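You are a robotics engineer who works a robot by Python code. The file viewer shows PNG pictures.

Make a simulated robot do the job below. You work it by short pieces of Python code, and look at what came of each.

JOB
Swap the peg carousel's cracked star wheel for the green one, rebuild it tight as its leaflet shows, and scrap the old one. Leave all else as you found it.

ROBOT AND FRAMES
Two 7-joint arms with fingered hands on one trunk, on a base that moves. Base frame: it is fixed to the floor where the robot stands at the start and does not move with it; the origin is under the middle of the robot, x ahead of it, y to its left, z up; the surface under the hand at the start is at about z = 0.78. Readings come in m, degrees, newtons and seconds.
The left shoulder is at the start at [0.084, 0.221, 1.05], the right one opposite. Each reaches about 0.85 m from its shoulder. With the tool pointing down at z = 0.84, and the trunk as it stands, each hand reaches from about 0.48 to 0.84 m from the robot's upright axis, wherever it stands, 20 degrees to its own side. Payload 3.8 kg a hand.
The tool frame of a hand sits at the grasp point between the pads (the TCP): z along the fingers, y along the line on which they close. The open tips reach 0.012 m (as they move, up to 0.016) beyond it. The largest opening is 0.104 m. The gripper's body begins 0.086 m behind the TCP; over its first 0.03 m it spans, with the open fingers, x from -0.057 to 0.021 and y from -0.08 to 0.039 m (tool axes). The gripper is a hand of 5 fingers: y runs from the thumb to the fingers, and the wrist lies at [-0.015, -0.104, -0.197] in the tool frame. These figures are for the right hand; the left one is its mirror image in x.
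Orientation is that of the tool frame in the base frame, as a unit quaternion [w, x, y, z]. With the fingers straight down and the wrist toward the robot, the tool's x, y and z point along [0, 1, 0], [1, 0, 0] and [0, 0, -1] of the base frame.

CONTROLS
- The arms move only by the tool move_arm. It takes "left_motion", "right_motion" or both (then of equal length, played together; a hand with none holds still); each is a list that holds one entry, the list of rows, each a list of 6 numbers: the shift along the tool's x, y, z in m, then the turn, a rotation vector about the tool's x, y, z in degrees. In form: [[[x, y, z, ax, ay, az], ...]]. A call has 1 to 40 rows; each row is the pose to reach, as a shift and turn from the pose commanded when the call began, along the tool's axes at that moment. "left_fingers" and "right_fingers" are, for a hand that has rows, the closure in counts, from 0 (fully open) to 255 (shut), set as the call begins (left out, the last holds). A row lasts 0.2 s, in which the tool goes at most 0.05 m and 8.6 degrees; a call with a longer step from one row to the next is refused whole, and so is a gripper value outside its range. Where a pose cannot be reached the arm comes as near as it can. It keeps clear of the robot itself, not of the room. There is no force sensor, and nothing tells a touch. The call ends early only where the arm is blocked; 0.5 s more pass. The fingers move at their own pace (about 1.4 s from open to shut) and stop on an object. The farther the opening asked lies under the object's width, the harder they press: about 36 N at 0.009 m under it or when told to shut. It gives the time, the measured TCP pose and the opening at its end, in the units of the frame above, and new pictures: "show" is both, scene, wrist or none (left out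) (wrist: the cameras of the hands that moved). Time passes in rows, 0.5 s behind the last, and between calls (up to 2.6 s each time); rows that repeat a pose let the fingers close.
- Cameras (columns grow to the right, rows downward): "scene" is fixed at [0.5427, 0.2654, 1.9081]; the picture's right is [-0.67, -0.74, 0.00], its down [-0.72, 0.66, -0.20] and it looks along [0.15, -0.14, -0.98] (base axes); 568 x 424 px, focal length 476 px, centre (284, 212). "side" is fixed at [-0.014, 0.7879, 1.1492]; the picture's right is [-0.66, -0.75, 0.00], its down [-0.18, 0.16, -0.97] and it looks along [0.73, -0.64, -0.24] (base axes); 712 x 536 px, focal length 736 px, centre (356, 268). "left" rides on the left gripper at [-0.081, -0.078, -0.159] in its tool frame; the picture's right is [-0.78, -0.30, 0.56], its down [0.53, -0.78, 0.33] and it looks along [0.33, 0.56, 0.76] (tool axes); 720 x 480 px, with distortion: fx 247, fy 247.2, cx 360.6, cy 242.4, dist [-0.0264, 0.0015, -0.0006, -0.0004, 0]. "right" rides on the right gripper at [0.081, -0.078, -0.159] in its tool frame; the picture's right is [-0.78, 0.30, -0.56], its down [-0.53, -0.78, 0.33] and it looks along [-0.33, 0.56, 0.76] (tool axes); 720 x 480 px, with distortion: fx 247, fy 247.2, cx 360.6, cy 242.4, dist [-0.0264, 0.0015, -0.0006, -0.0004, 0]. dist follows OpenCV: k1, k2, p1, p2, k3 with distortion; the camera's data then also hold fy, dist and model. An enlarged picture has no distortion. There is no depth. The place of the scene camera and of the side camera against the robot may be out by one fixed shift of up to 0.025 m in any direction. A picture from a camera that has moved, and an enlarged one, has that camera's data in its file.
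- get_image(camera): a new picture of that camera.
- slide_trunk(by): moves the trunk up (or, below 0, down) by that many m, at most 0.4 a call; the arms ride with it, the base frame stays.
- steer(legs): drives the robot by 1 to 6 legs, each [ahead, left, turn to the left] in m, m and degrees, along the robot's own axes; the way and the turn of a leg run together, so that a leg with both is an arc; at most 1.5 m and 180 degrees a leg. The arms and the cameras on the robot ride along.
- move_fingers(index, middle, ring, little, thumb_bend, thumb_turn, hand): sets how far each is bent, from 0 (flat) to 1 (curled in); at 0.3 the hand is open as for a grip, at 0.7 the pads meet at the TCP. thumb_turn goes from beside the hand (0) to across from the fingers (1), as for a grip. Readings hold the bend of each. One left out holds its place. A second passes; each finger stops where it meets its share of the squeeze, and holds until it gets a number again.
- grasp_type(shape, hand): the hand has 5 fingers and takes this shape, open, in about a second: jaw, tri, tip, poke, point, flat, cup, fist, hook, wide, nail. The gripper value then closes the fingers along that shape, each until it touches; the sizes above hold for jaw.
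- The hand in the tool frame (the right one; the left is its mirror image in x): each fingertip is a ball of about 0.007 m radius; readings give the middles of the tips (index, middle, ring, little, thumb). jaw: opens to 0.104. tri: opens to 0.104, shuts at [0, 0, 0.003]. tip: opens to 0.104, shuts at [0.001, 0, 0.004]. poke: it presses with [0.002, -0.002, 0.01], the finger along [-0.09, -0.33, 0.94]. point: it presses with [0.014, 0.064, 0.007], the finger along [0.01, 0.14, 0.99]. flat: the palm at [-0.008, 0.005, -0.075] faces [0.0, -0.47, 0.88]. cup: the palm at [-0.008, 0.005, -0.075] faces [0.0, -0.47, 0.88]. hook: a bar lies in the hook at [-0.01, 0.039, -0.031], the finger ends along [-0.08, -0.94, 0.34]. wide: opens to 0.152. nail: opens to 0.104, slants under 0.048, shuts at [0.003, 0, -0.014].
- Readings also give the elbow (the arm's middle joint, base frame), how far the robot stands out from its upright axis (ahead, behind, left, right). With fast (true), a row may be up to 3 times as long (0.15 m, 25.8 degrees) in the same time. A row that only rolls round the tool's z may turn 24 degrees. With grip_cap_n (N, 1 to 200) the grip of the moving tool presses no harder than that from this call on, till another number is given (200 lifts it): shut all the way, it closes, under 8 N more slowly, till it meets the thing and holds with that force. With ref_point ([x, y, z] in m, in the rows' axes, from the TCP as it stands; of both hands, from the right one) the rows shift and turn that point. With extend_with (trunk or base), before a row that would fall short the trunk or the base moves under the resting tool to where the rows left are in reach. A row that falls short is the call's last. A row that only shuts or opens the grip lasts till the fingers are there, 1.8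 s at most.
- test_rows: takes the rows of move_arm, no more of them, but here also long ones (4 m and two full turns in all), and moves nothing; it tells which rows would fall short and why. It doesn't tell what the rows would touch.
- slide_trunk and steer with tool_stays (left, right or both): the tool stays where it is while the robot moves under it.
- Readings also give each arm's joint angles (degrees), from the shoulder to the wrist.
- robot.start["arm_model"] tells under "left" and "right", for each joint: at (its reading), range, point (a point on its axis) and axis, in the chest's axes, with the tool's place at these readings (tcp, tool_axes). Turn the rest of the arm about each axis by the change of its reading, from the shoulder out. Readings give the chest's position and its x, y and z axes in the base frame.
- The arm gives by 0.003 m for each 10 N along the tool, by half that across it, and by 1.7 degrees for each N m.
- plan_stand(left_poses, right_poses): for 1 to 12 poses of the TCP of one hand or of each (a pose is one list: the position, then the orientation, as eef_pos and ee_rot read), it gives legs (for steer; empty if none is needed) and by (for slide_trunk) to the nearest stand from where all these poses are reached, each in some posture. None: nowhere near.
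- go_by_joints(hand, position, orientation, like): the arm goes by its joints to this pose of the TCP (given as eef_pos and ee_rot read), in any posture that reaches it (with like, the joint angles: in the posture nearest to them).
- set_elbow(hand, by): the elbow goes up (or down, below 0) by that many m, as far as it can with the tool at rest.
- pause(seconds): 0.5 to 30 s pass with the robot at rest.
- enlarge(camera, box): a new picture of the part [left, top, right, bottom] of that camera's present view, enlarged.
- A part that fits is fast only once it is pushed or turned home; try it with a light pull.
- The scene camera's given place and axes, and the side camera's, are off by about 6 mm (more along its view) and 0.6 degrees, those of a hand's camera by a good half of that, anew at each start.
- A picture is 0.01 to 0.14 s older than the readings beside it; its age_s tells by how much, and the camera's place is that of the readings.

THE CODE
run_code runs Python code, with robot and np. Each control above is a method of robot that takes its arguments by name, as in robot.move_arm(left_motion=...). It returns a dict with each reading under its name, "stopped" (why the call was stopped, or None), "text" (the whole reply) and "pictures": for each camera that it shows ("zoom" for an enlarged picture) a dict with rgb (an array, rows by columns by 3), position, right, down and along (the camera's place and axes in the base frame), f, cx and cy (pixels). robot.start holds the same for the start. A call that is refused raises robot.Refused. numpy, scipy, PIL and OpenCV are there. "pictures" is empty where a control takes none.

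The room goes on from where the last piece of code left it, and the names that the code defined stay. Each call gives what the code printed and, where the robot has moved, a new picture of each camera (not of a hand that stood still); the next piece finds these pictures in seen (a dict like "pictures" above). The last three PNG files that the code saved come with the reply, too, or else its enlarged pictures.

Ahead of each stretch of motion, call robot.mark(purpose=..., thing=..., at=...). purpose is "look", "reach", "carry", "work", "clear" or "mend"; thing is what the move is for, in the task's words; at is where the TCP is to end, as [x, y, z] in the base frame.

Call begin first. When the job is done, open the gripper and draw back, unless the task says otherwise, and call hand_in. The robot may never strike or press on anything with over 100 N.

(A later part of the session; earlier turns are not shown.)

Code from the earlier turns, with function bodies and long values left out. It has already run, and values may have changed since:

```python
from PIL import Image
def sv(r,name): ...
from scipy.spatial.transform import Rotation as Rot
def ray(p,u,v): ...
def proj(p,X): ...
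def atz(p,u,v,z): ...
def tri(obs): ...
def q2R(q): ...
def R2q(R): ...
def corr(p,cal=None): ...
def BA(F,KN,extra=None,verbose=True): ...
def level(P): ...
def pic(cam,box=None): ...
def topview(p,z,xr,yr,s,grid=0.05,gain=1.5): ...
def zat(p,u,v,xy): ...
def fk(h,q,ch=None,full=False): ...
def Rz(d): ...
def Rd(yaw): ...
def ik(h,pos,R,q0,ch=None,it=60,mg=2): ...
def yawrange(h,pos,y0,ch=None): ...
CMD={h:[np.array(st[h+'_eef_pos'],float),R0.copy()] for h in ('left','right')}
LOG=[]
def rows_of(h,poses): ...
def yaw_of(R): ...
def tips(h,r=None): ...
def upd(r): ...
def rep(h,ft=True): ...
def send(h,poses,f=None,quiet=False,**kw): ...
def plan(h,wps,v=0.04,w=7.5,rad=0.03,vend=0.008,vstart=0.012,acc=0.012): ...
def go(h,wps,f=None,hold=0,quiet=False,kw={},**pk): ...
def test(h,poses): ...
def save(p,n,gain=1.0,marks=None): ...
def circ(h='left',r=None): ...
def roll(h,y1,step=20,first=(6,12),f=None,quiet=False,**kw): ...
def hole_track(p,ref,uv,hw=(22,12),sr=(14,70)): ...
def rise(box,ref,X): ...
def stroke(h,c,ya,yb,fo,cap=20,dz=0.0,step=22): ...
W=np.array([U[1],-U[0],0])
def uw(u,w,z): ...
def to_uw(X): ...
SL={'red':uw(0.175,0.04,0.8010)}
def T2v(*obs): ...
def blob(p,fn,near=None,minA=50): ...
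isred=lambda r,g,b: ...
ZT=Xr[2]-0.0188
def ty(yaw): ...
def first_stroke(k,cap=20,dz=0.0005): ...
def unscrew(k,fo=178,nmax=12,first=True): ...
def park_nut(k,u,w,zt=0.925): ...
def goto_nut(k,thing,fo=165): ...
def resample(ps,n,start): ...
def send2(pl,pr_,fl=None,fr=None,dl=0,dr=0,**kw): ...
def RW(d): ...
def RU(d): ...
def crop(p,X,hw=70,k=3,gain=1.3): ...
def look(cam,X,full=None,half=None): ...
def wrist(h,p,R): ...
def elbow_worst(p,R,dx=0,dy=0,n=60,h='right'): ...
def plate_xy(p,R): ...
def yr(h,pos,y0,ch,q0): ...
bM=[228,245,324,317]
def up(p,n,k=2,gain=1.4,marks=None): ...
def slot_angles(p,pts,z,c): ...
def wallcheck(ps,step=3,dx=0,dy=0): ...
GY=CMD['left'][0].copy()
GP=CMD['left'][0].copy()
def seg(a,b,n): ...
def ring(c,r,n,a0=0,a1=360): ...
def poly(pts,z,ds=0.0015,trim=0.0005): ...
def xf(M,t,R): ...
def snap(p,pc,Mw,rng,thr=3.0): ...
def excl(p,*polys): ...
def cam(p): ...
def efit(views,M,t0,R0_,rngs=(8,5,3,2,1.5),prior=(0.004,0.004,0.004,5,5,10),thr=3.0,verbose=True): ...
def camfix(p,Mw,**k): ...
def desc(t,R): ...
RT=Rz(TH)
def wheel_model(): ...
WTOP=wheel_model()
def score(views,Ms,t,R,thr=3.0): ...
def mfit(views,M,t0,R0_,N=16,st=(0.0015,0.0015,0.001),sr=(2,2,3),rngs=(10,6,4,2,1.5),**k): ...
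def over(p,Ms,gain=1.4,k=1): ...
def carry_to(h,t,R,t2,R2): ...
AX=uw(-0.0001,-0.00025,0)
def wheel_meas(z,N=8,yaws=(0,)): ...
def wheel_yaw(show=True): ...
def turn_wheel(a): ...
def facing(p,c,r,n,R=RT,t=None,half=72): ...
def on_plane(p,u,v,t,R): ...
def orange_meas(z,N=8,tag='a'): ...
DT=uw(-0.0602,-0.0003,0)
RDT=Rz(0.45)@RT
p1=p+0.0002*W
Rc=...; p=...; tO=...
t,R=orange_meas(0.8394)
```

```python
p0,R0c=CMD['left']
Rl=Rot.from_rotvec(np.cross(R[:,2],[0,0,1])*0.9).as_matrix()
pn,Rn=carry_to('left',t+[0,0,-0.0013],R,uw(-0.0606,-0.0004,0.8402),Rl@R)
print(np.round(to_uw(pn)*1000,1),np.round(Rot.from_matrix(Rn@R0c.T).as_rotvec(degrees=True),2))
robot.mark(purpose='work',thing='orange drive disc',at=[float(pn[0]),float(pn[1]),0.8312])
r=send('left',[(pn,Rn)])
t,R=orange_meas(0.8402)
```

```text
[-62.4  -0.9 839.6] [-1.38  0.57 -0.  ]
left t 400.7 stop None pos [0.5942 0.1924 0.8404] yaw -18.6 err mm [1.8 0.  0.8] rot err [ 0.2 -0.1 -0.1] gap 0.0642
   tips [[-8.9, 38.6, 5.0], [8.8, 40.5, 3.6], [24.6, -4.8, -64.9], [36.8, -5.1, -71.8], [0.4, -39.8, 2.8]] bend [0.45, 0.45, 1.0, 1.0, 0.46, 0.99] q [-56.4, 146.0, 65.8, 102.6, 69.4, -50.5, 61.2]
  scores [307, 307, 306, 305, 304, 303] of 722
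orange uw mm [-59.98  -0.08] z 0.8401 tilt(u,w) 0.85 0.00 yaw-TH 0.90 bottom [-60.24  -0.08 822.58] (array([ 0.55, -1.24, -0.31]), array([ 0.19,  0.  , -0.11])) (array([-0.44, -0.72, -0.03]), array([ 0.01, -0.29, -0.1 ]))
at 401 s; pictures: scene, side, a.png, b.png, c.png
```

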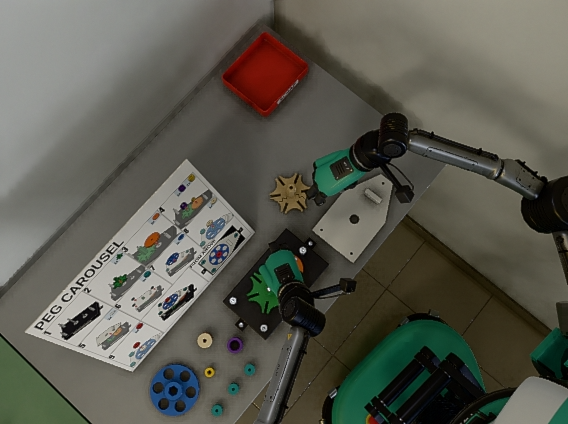

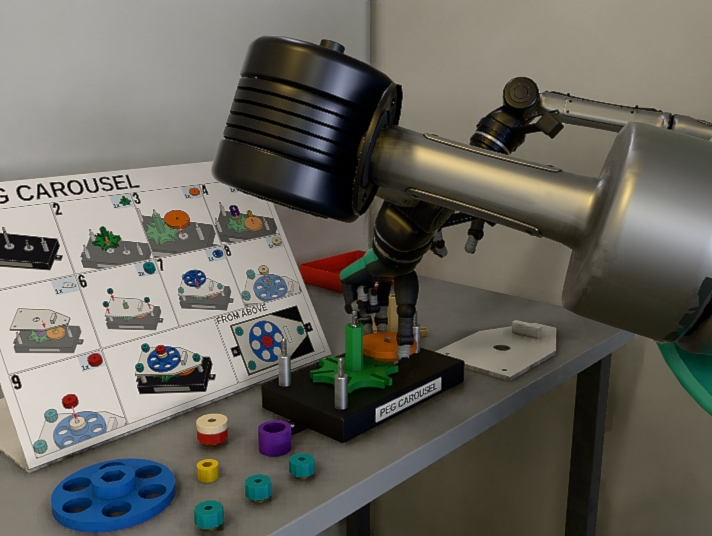

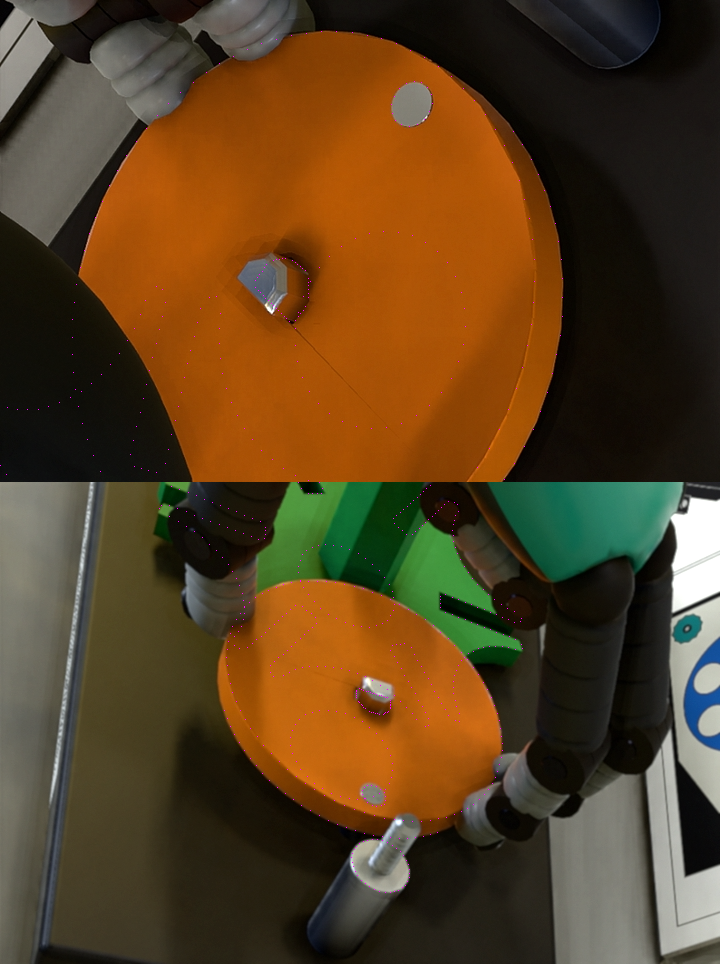

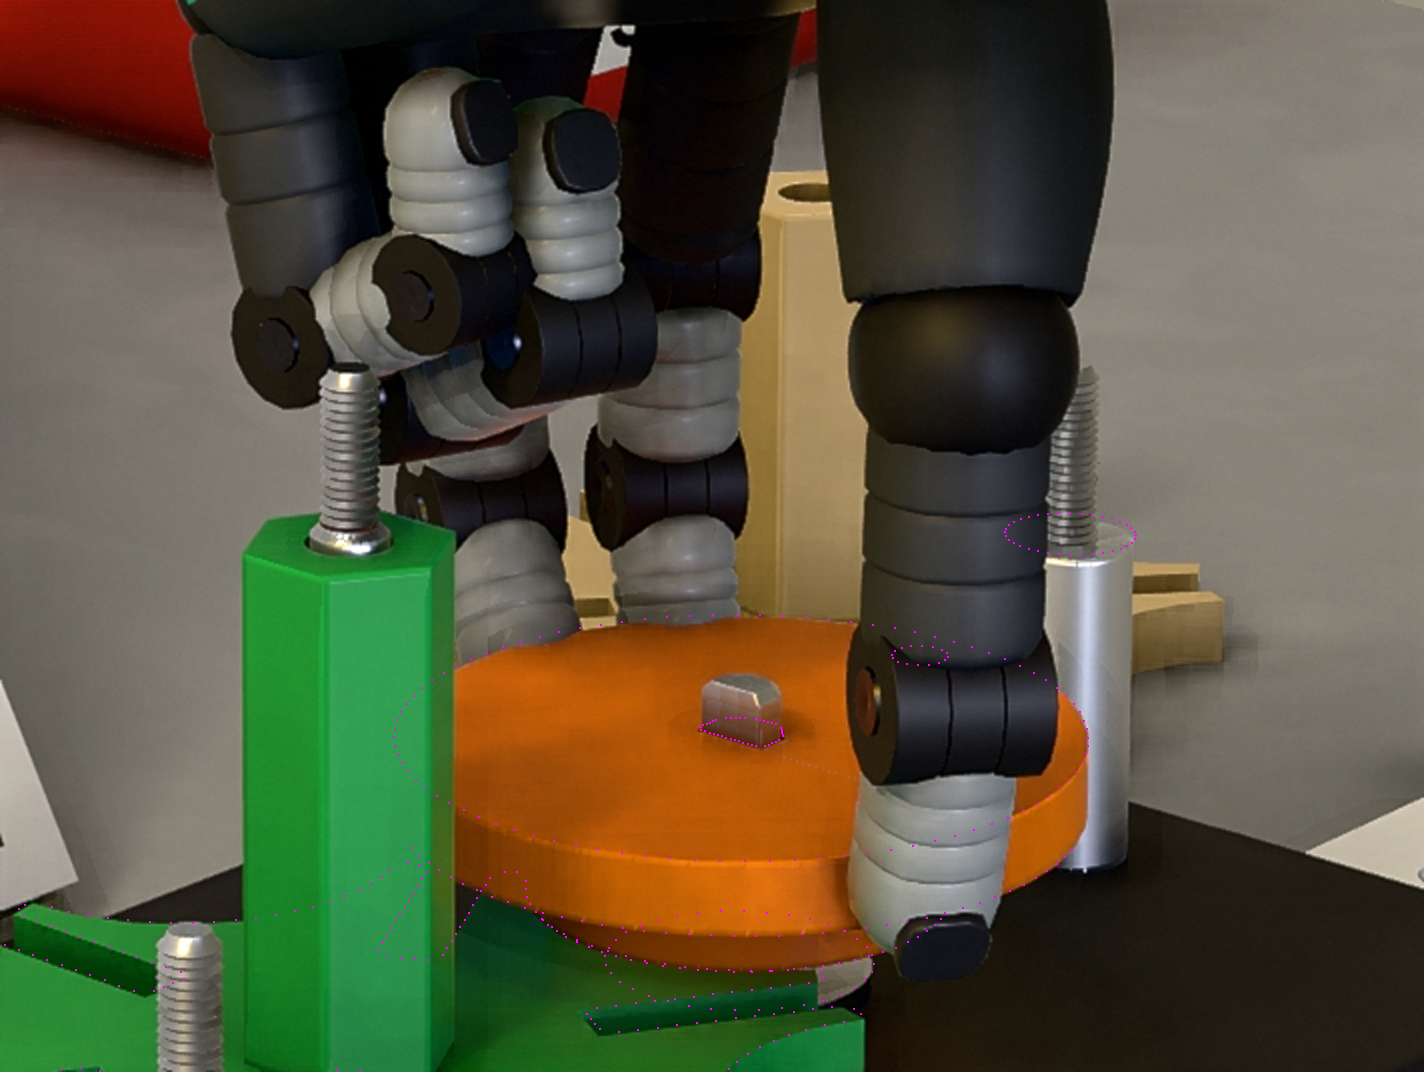

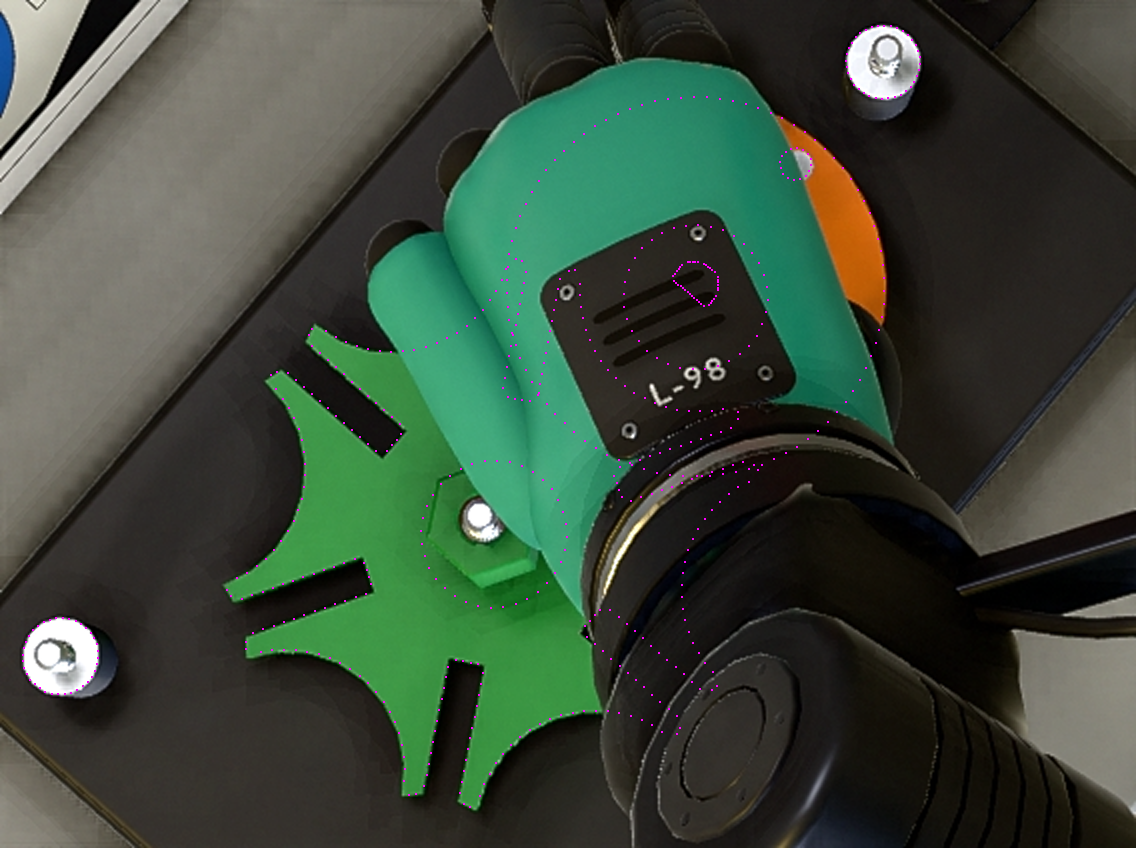

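```python
p0,R0c=CMD['left']
r=send('left',[(p0+[0,0,-0.002],R0c),(p0+[0,0,-0.0045],R0c)])
t,R=orange_meas(0.8356)
```

```text
left t 401.5 stop None pos [0.5928 0.1932 0.8353] yaw -18.6 err mm [0.4 0.8 0.2] rot err [ 0.2 -0.3 -0.1] gap 0.0642
   tips [[-8.9, 38.6, 5.0], [8.8, 40.5, 3.6], [24.6, -4.8, -64.9], [36.8, -5.1, -71.8], [0.4, -39.8, 2.8]] bend [0.45, 0.45, 1.0, 1.0, 0.46, 0.99] q [-56.8, 146.1, 65.5, 102.6, 68.7, -50.1, 61.7]
  scores [305, 303, 301, 301, 301, 300] of 722
orange uw mm [-60.16   0.01] z 0.8357 tilt(u,w) 0.05 -0.05 yaw-TH 1.03 bottom [-60.17   0.02 818.18] (array([0.03, 0.2 , 0.76]), array([0.26, 0.33, 0.03])) (array([-0.24, -0.4 , -0.18]), array([ 0.14, -0.08, -0.2 ]))
at 402 s; pictures: scene, left, side, a.png, b.png, c.png
```

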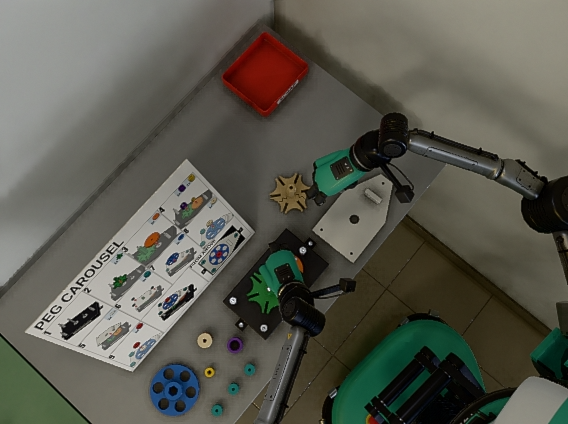

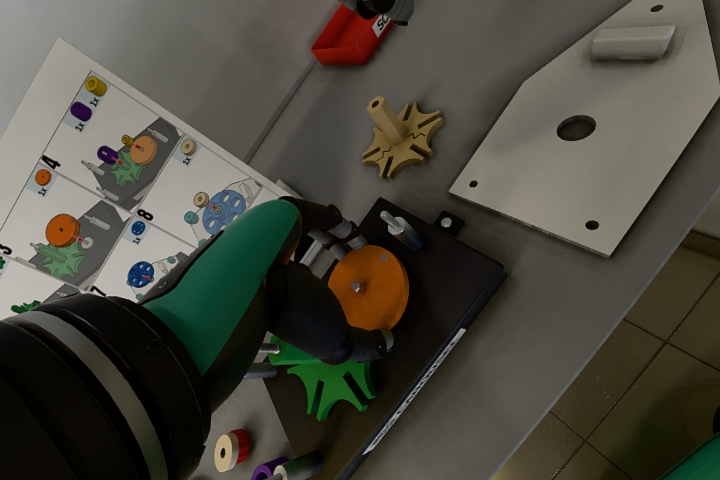

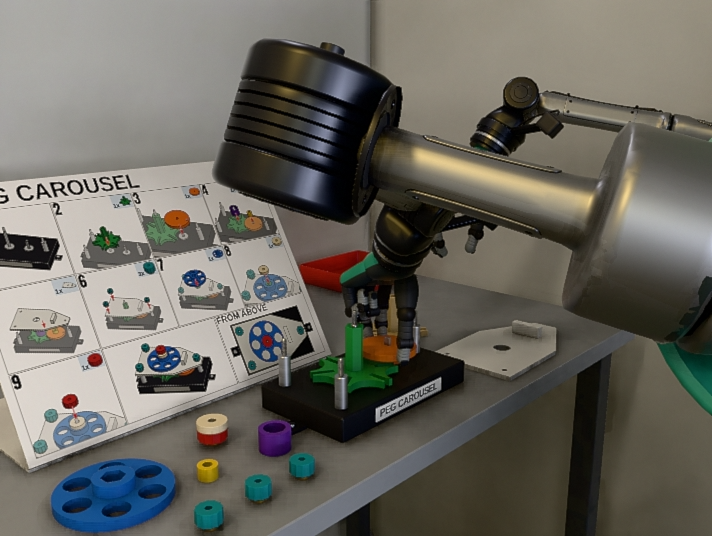

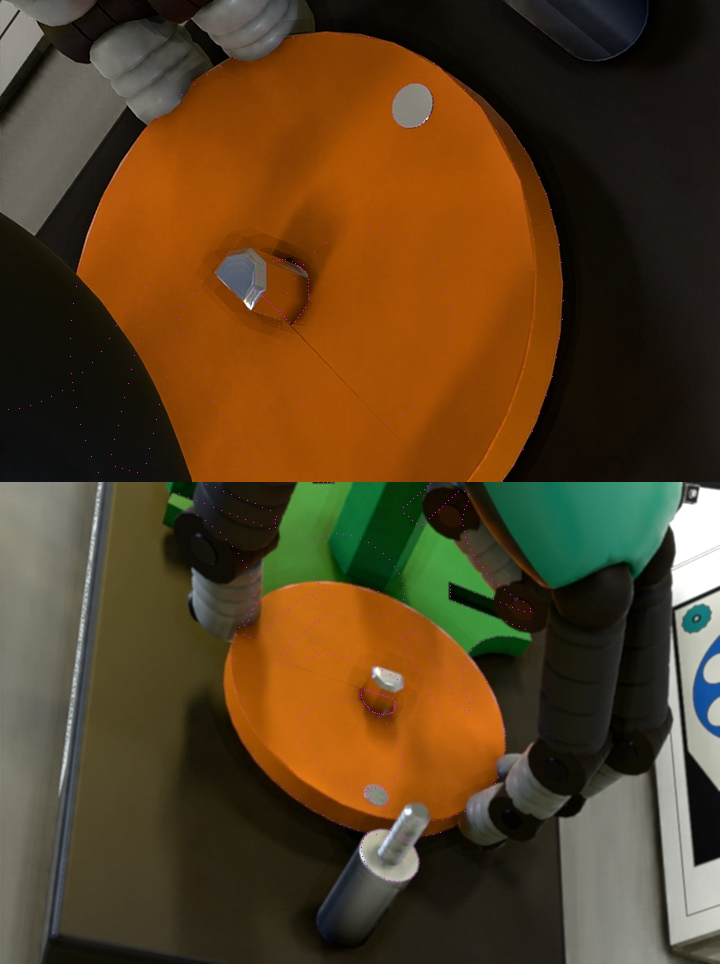

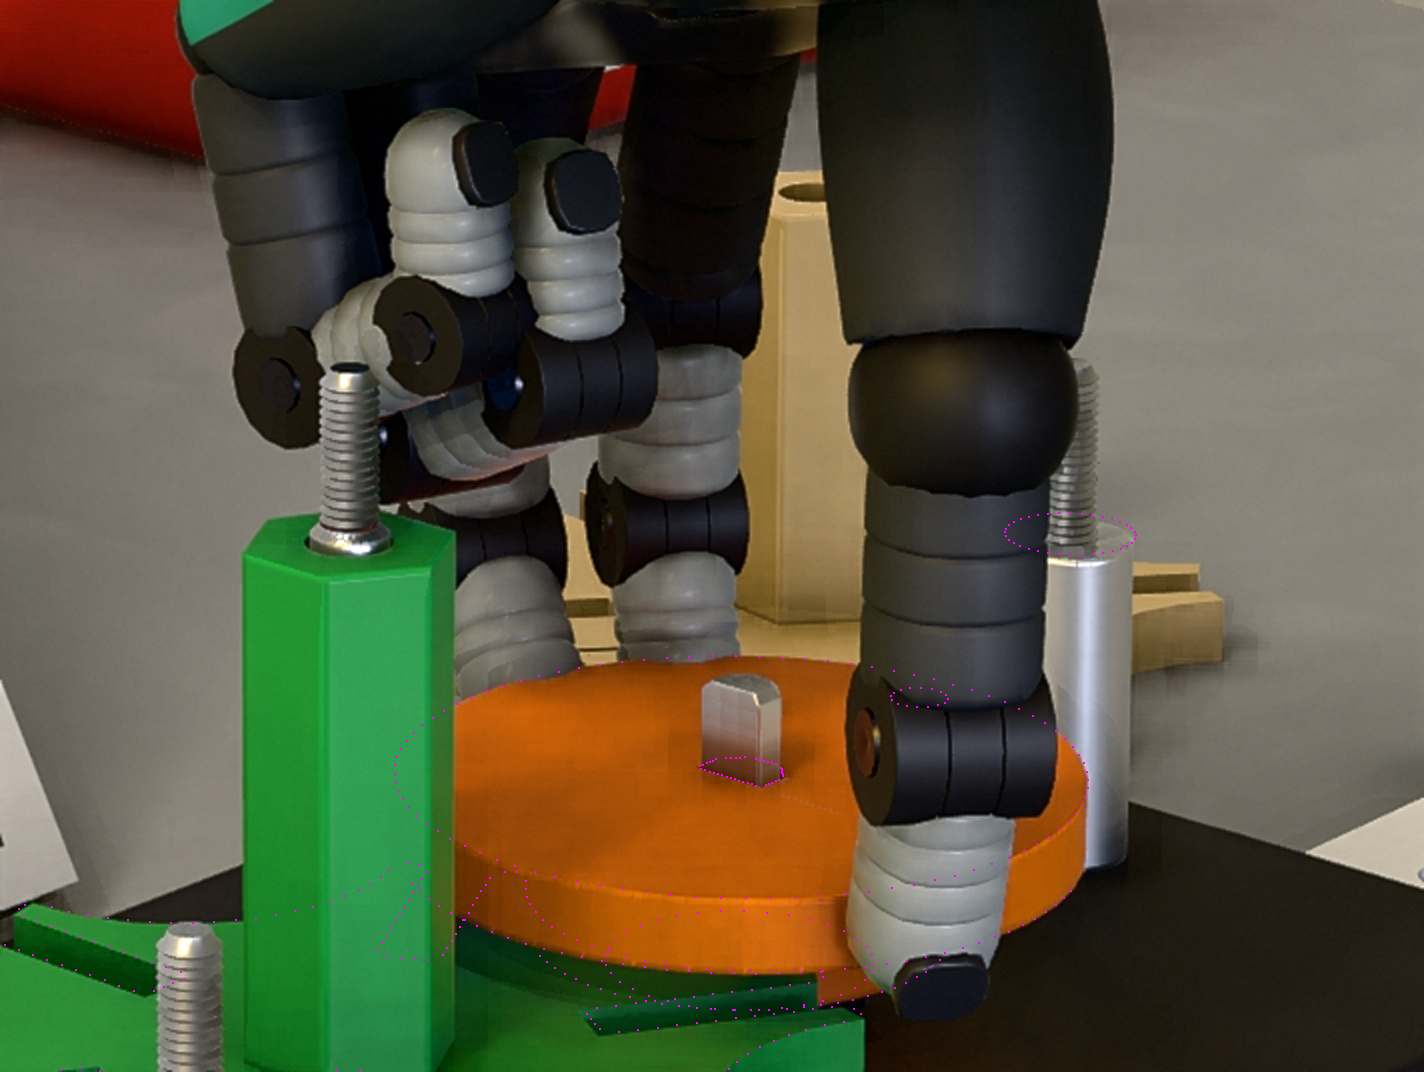

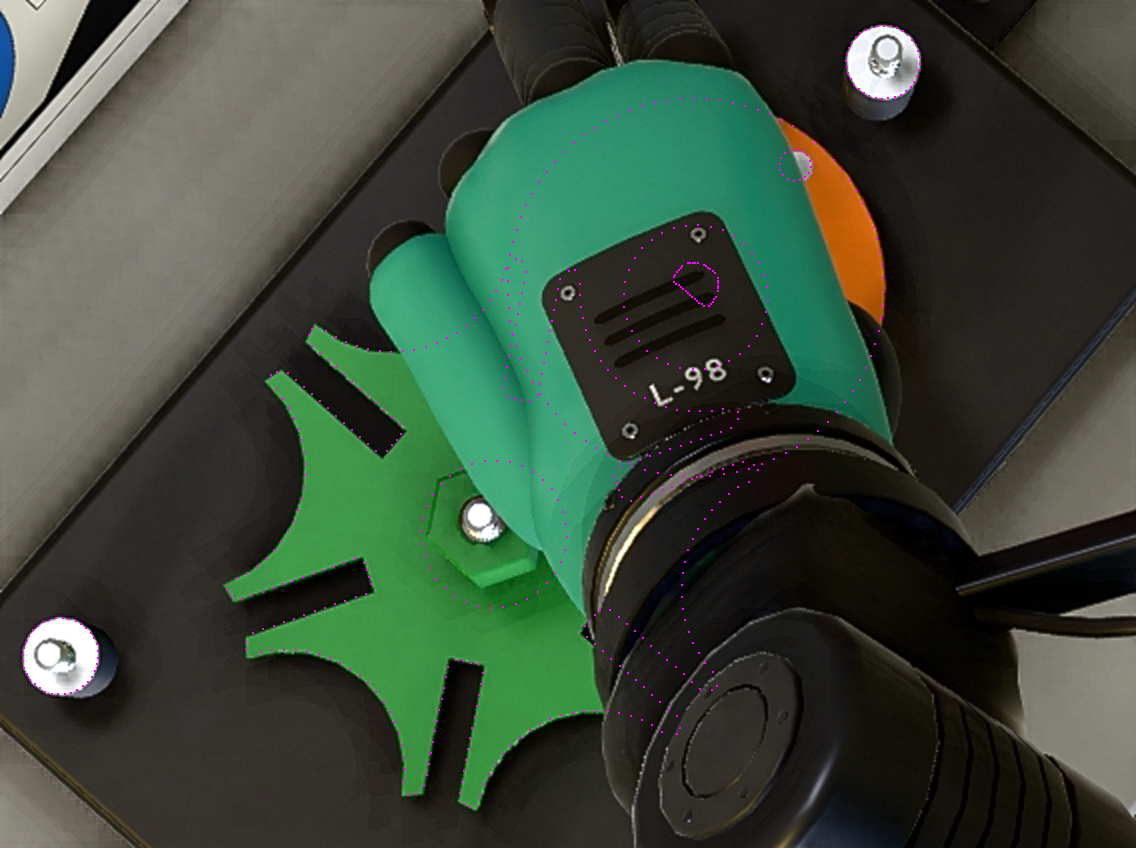

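```python
p0,R0c=CMD['left']
r=send('left',[(p0+[0,0,-0.0025],R0c),(p0+[0,0,-0.0044],R0c)])
t,R=orange_meas(0.8321)
import os
for f in ('a.png','c.png'): os.remove(f)
print(SL['purple'],SL['yellow'],GP,GY)
```

```text
left t 402.2 stop None pos [0.5921 0.1926 0.8315] yaw -18.6 err mm [-0.3  0.2  0.8] rot err [ 0.2 -0.3 -0.1] gap 0.0641
   tips [[-8.9, 38.6, 5.0], [8.8, 40.5, 3.6], [24.6, -4.8, -64.9], [36.8, -5.1, -71.8], [0.4, -39.8, 2.8]] bend [0.45, 0.45, 1.0, 1.0, 0.46, 1.0] q [-57.1, 146.2, 65.2, 102.5, 68.2, -49.8, 62.1]
  scores [306, 306, 304, 303, 303, 302] of 722
orange uw mm [-60.36  -0.18] z 0.8323 tilt(u,w) -0.01 0.02 yaw-TH 0.58 bottom [-60.36  -0.19 814.82] (array([ 0.98, -0.65,  0.58]), array([ 0.27,  0.08, -0.13])) (array([ 0.04, -0.11,  0.14]), array([ 0.3 ,  0.19, -0.39]))
[0.5494 0.3931 0.8007] [0.5447 0.4762 0.7935] [0.586  0.2536 0.842 ] [0.5934 0.1944 0.8444]
at 402 s; pictures: scene, left, side, b.png
```

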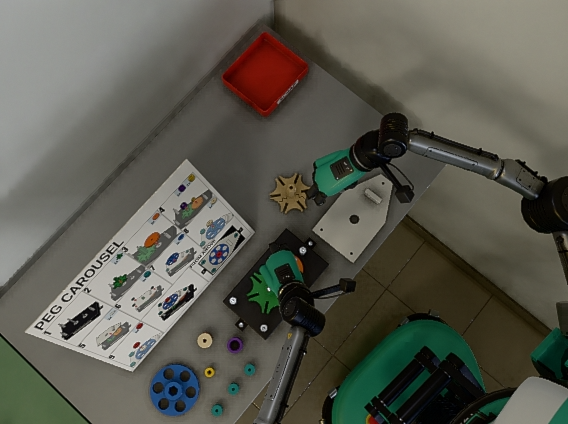

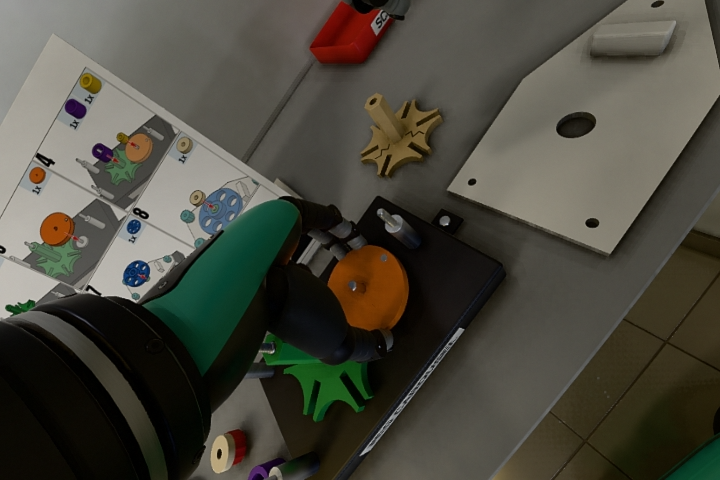

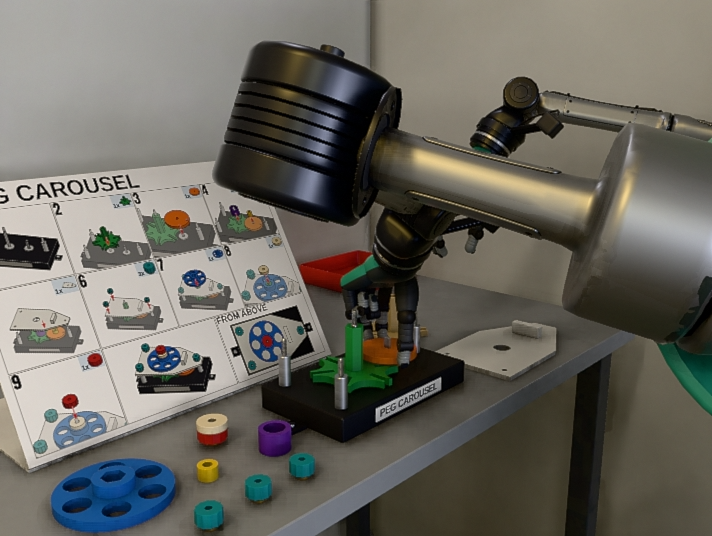

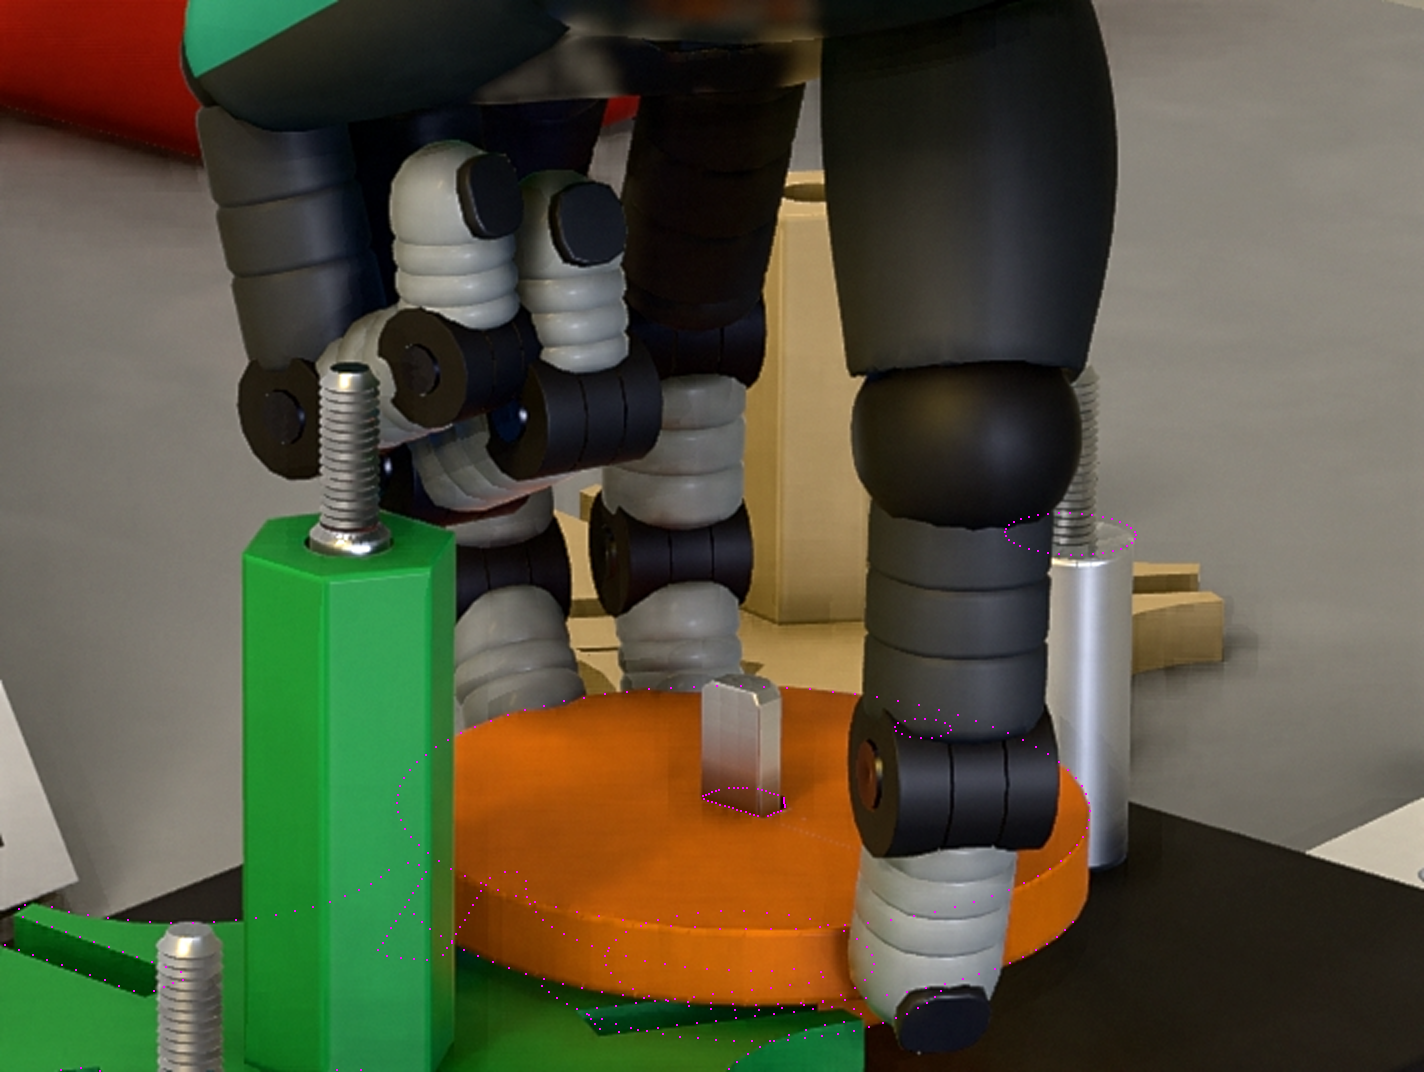

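```python
def cylM(p,t,ro,ri,h,top=False,n=40):
    M=[ring([0,0,0],ro,n),ring([0,0,0],ri,max(16,n*2//3))]
    if not top:
        M.append(facing(p,[0,0,-h],ro,n//2,R=np.eye(3),t=t,half=70))
        d=cam(p)['position']-t;a=np.arctan2(d[1],d[0]);k=np.arccos(min(1,ro/np.hypot(d[0],d[1])))
        for s in (1,-1):
            x,y=ro*np.cos(a+s*k),ro*np.sin(a+s*k);M.append(seg([x,y,-0.001],[x,y,-h+0.001],10))
    return np.vstack(M)
def cyl_meas(t0,ro,ri,h,V,N=8,pr=(0.004,0.004,0.002,2,2,0.01),show=True):
    t0=np.array(t0,float);Ms=[cylM(p,t0,ro,ri,h,top=p['cam']=='scene') for p in V]
    t,R=mfit(V,Ms,t0,np.eye(3),N=N,st=(.001,.001,.0005),sr=(0.5,0.5,0),prior=pr)
    print(desc(t,R),'bottom',np.round(to_uw(t-R[:,2]*h)*1000,2))
    if show:
        ims=[over(p,[xf(m,t,R)],1.3) for p,m in zip(V,Ms)];Wd=max(i.shape[1] for i in ims)
        ims=[np.pad(i,((0,536-i.shape[0]),(0,Wd-i.shape[1]),(0,0))) for i in ims]
        if len(ims)%2: ims.append(ims[0]*0)
        Image.fromarray(np.vstack([np.hstack(ims[i:i+2]) for i in range(0,len(ims),2)])).save(show if isinstance(show,str) else 'a.png')
    return t,R
tp0=uw(0.142,-0.02,ZT+0.0237);ty0=uw(0.225,-0.015,ZT+0.0139)
tP,RP=cyl_meas(tp0,0.017,0.0115,0.0237,[look('side',tp0-[0,0,0.01]),look('scene',tp0)],show='a.png')
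tY,RY=cyl_meas(ty0,0.010,0.00485,0.0139,[look('side',ty0-[0,0,0.005]),look('scene',ty0)],show='b.png')
print(tP,SL['purple'],tY,SL['yellow'])
```

```text
scores [124, 124, 124, 124, 124, 124] of 172
uw mm [142.79 -20.2 ] z 0.8061 tilt(u,w) -0.04 0.49 yaw-TH -6.72 bottom [142.81 -20.4  782.41]
  scores [101, 101, 101, 100, 100, 100] of 172
uw mm [224.03 -15.77] z 0.7963 tilt(u,w) 0.14 0.39 yaw-TH -6.72 bottom [223.99 -15.86 782.36]
[0.5491 0.3939 0.8061] [0.5494 0.3931 0.8007] [0.544  0.4751 0.7963] [0.5447 0.4762 0.7935]
at 402 s; pictures: a.png, b.png
```

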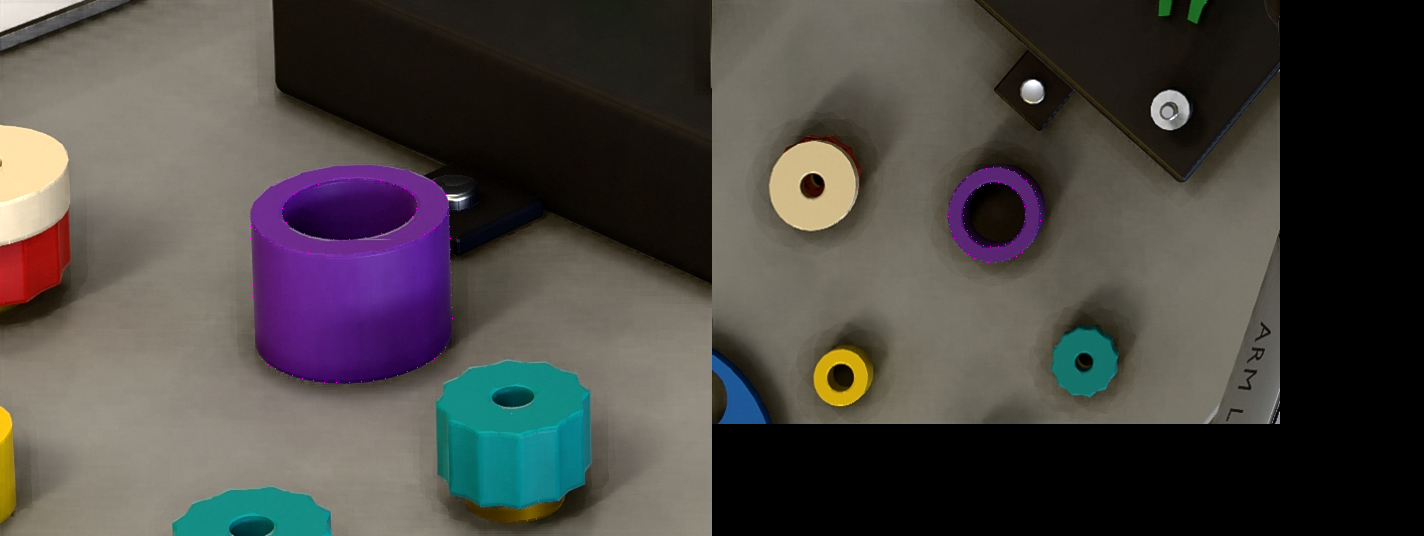

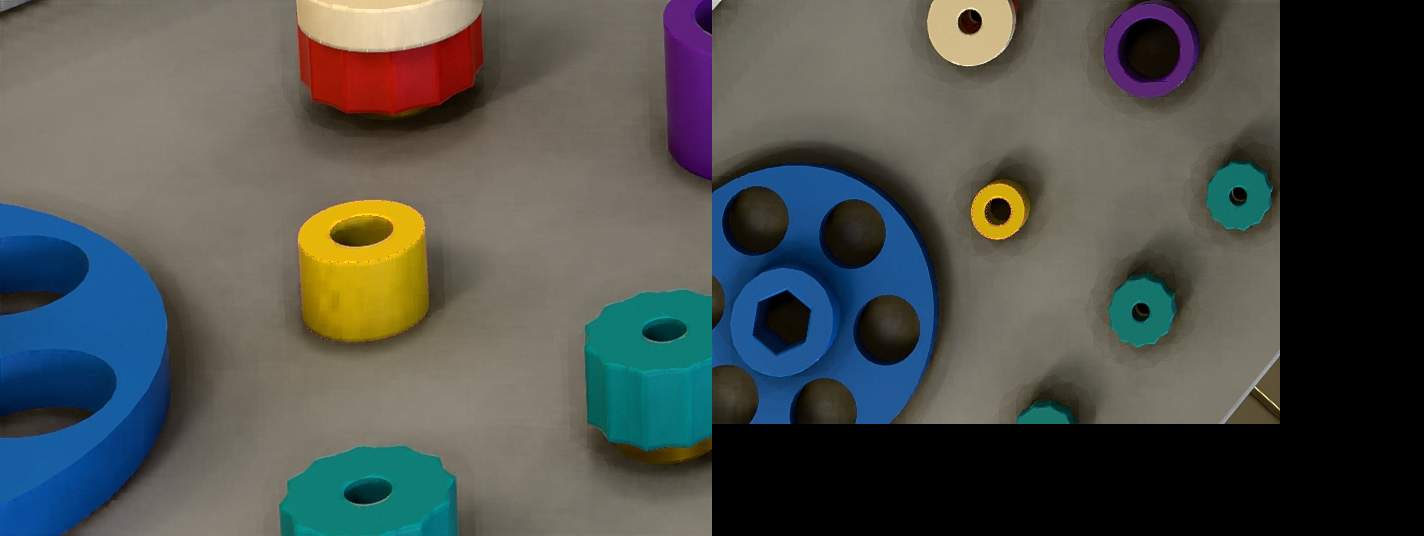

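```python
p0,R0c=CMD['left']
robot.mark(purpose='clear',thing='orange drive disc',at=[float(p0[0]),float(p0[1]),0.87])
ps=[(p0+[0,0,0.0005],R0c)]+plan('left',[(p0+[0,0,0.04],-18.6)],v=0.025,vend=0.025)
r=send('left',ps,55,quiet=True)
PP=np.array([0.5493,0.3935,0.8007])
robot.mark(purpose='reach',thing='purple spacer',at=PP.tolist())
wps=[(p0*[1,1,0]+[0,0,0.922],-19),(uw(0.10,-0.016,0.922),-20),(PP+[0,0,0.085],-20),(PP+[0,0,0.03],-20)]
test('left',plan('left',wps,vstart=0.02))
r=go('left',wps,f=142,vstart=0.02)
```

```text
every row is in reach
left fingertips at the last pose, as now bent (base frame): [[0.591, 0.369, 0.827], [0.598, 0.385, 0.827], [0.552, 0.419, 0.886], [0.555, 0.431, 0.893], [0.504, 0.41, 0.828]]
left t 407.3 stop None pos [0.5506 0.3924 0.8307] yaw -20.2 err mm [ 1.3 -1.1  0. ] rot err [ 0.3  0.  -0.2] gap 0.0463
   tips [[-8.8, 29.8, 3.9], [9.2, 30.3, 4.0], [25.1, -7.3, -55.3], [36.9, -8.2, -62.2], [0.1, -30.9, 2.6]] bend [0.52, 0.52, 0.95, 0.96, 0.53, 1.0] q [-49.2, 109.9, 56.7, 115.3, 75.5, -45.2, 31.2]
at 407 s; pictures: scene, left, side
```

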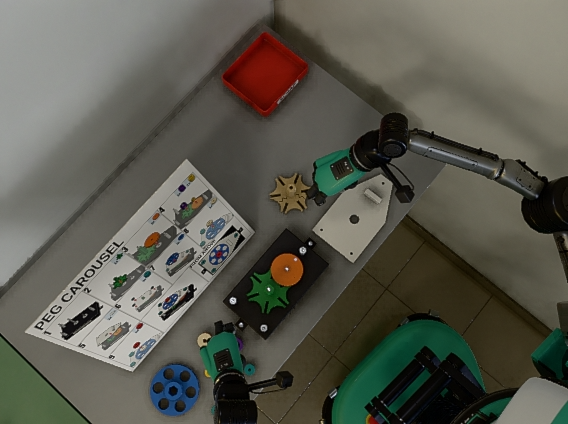

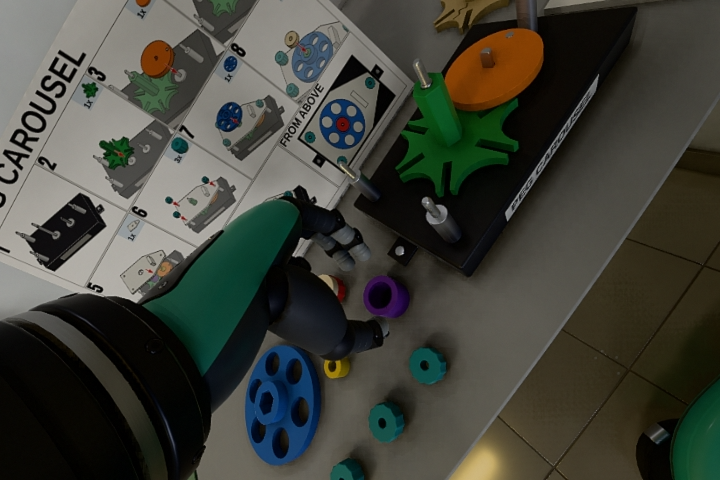

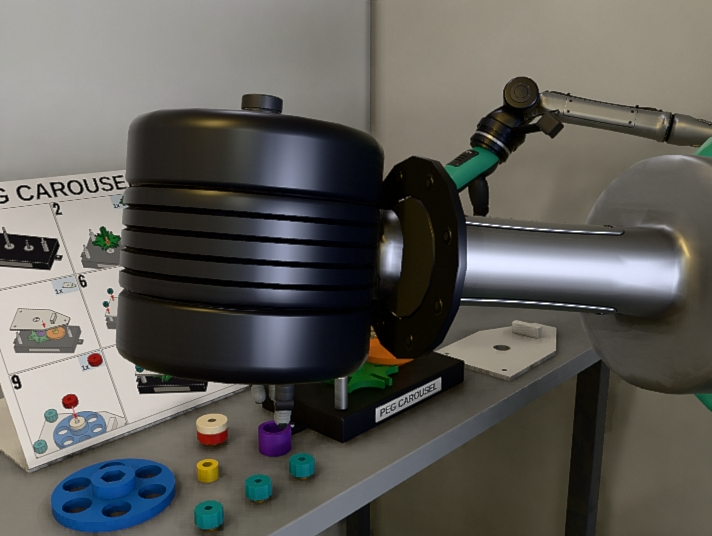

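```python
tq,Rq=cyl_meas(tP,0.017,0.0115,0.0237,[look('left',tP-[0,0,0.01])],pr=(0.004,0.004,0.0003,0.5,0.5,0.01),show='a.png')
print(tq,circ('left'))
T=pic('scene',bM);up(T,'b',2)
tw,Rw=mfit([T],[WTOP],AX+[0,0,0.8228],RT,N=4,prior=(0.002,0.002,0.0002,0.1,0.1,5));print(desc(tw,Rw))
```

```text
scores [81, 81, 81, 81, 81, 80] of 106
uw mm [142.97 -18.99] z 0.8056 tilt(u,w) 0.03 0.14 yaw-TH -6.72 bottom [142.96 -19.05 781.93]
[0.5503 0.3942 0.8056] (array([0.5512, 0.3933, 0.8272]), np.float64(0.03115099284948879))
  scores [208, 206, 205, 52] of 312
uw mm [-0.11 -0.14] z 0.8240 tilt(u,w) 2.22 -0.13 yaw-TH -0.36
at 407 s; pictures: a.png, b.png
```

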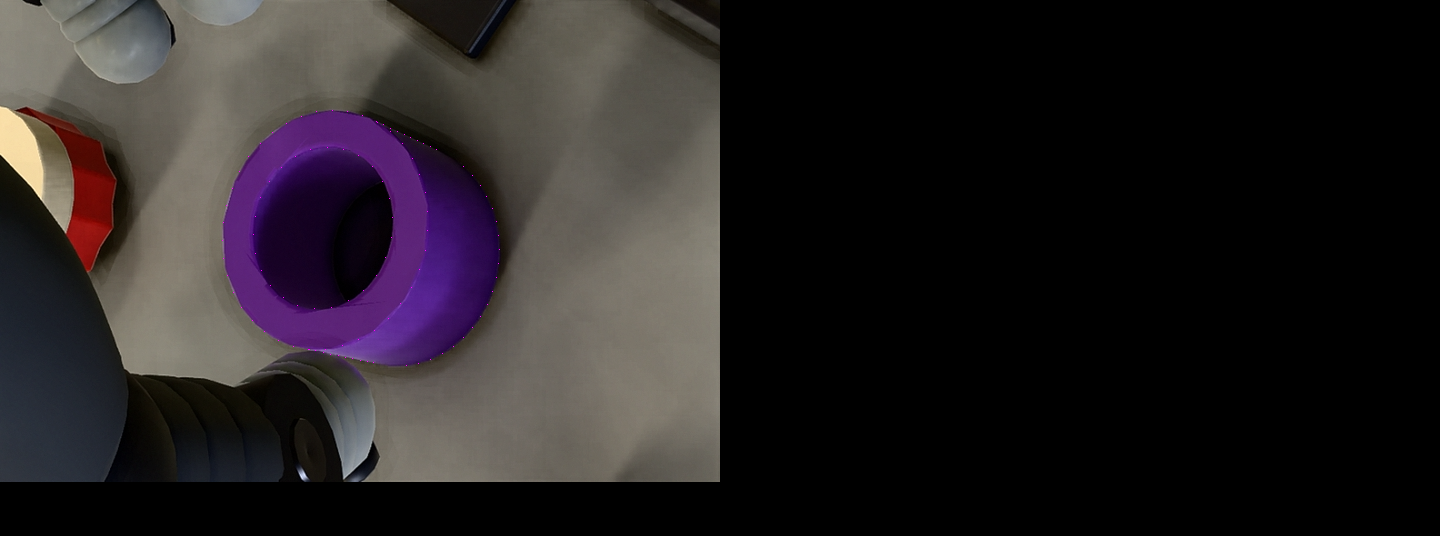

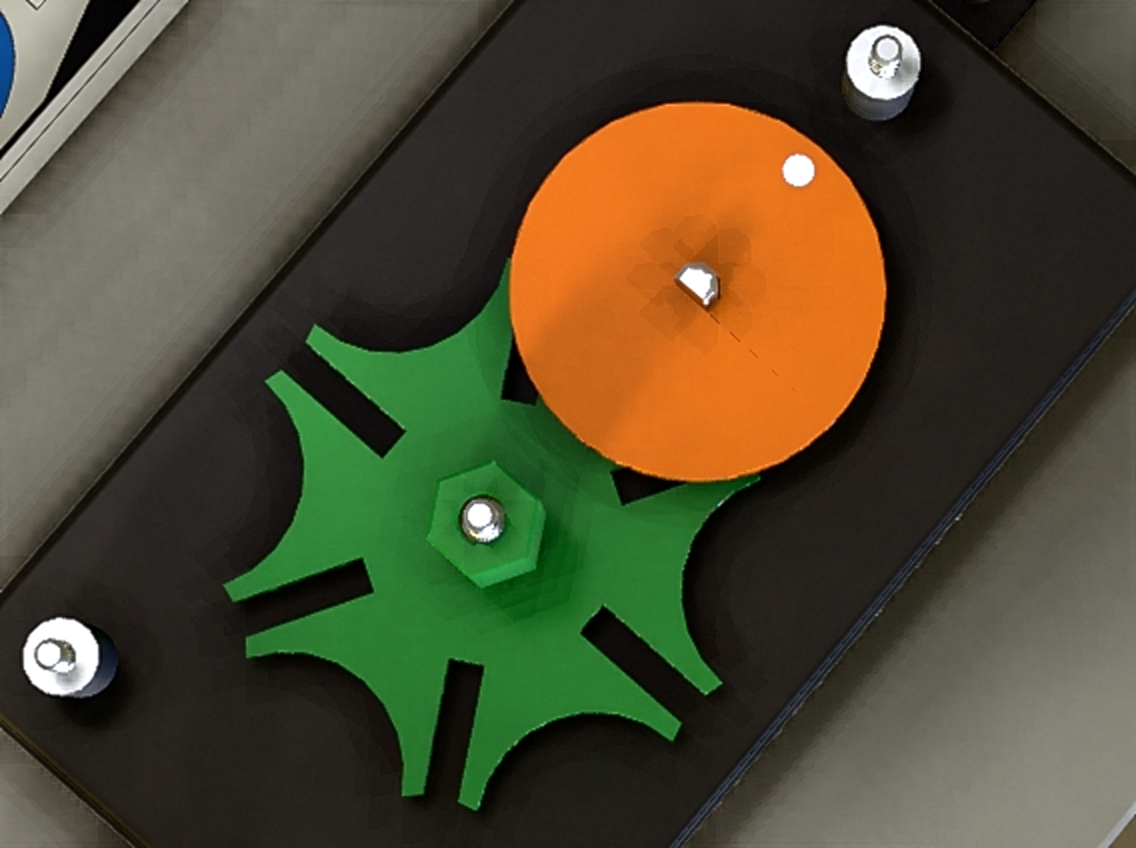

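```python
PP=np.array([0.5488,0.3942,0.8007])
r=go('left',[(PP+[0,0,0.012],-20),(PP,-20)],f=142,v=0.015,quiet=True)
r=send('left',[(PP,Rd(-20))],255,grip_cap_n=10)
tq,Rq=cyl_meas(tP,0.017,0.0115,0.0237,[look('left',tP-[0,0,0.01])],pr=(0.004,0.004,0.001,3,3,0.01),show='a.png')
print(tq,circ('left'))
```

```text
left t 409.7 stop None pos [0.5503 0.3945 0.8022] yaw -20.2 err mm [1.5 0.3 1.5] rot err [ 0.1 -0.1 -0.2] gap 0.0288
   tips [[-9.3, 20.7, 4.2], [9.2, 20.0, 4.0], [25.2, -6.7, -56.3], [36.9, -8.2, -62.2], [1.1, -23.1, 2.9]] bend [0.6, 0.6, 0.95, 0.97, 0.58, 1.0] q [-47.9, 111.6, 50.0, 114.8, 72.1, -40.0, 34.2]
  scores [73, 72, 72, 72, 72, 72] of 106
uw mm [142.35 -20.93] z 0.8069 tilt(u,w) -0.17 0.81 yaw-TH -6.72 bottom [142.42 -21.26 783.2 ]
[0.5485 0.3934 0.8069] (array([0.5496, 0.3939, 0.7985]), np.float64(0.022758044403629413))
at 410 s; pictures: scene, left, side, a.png
```

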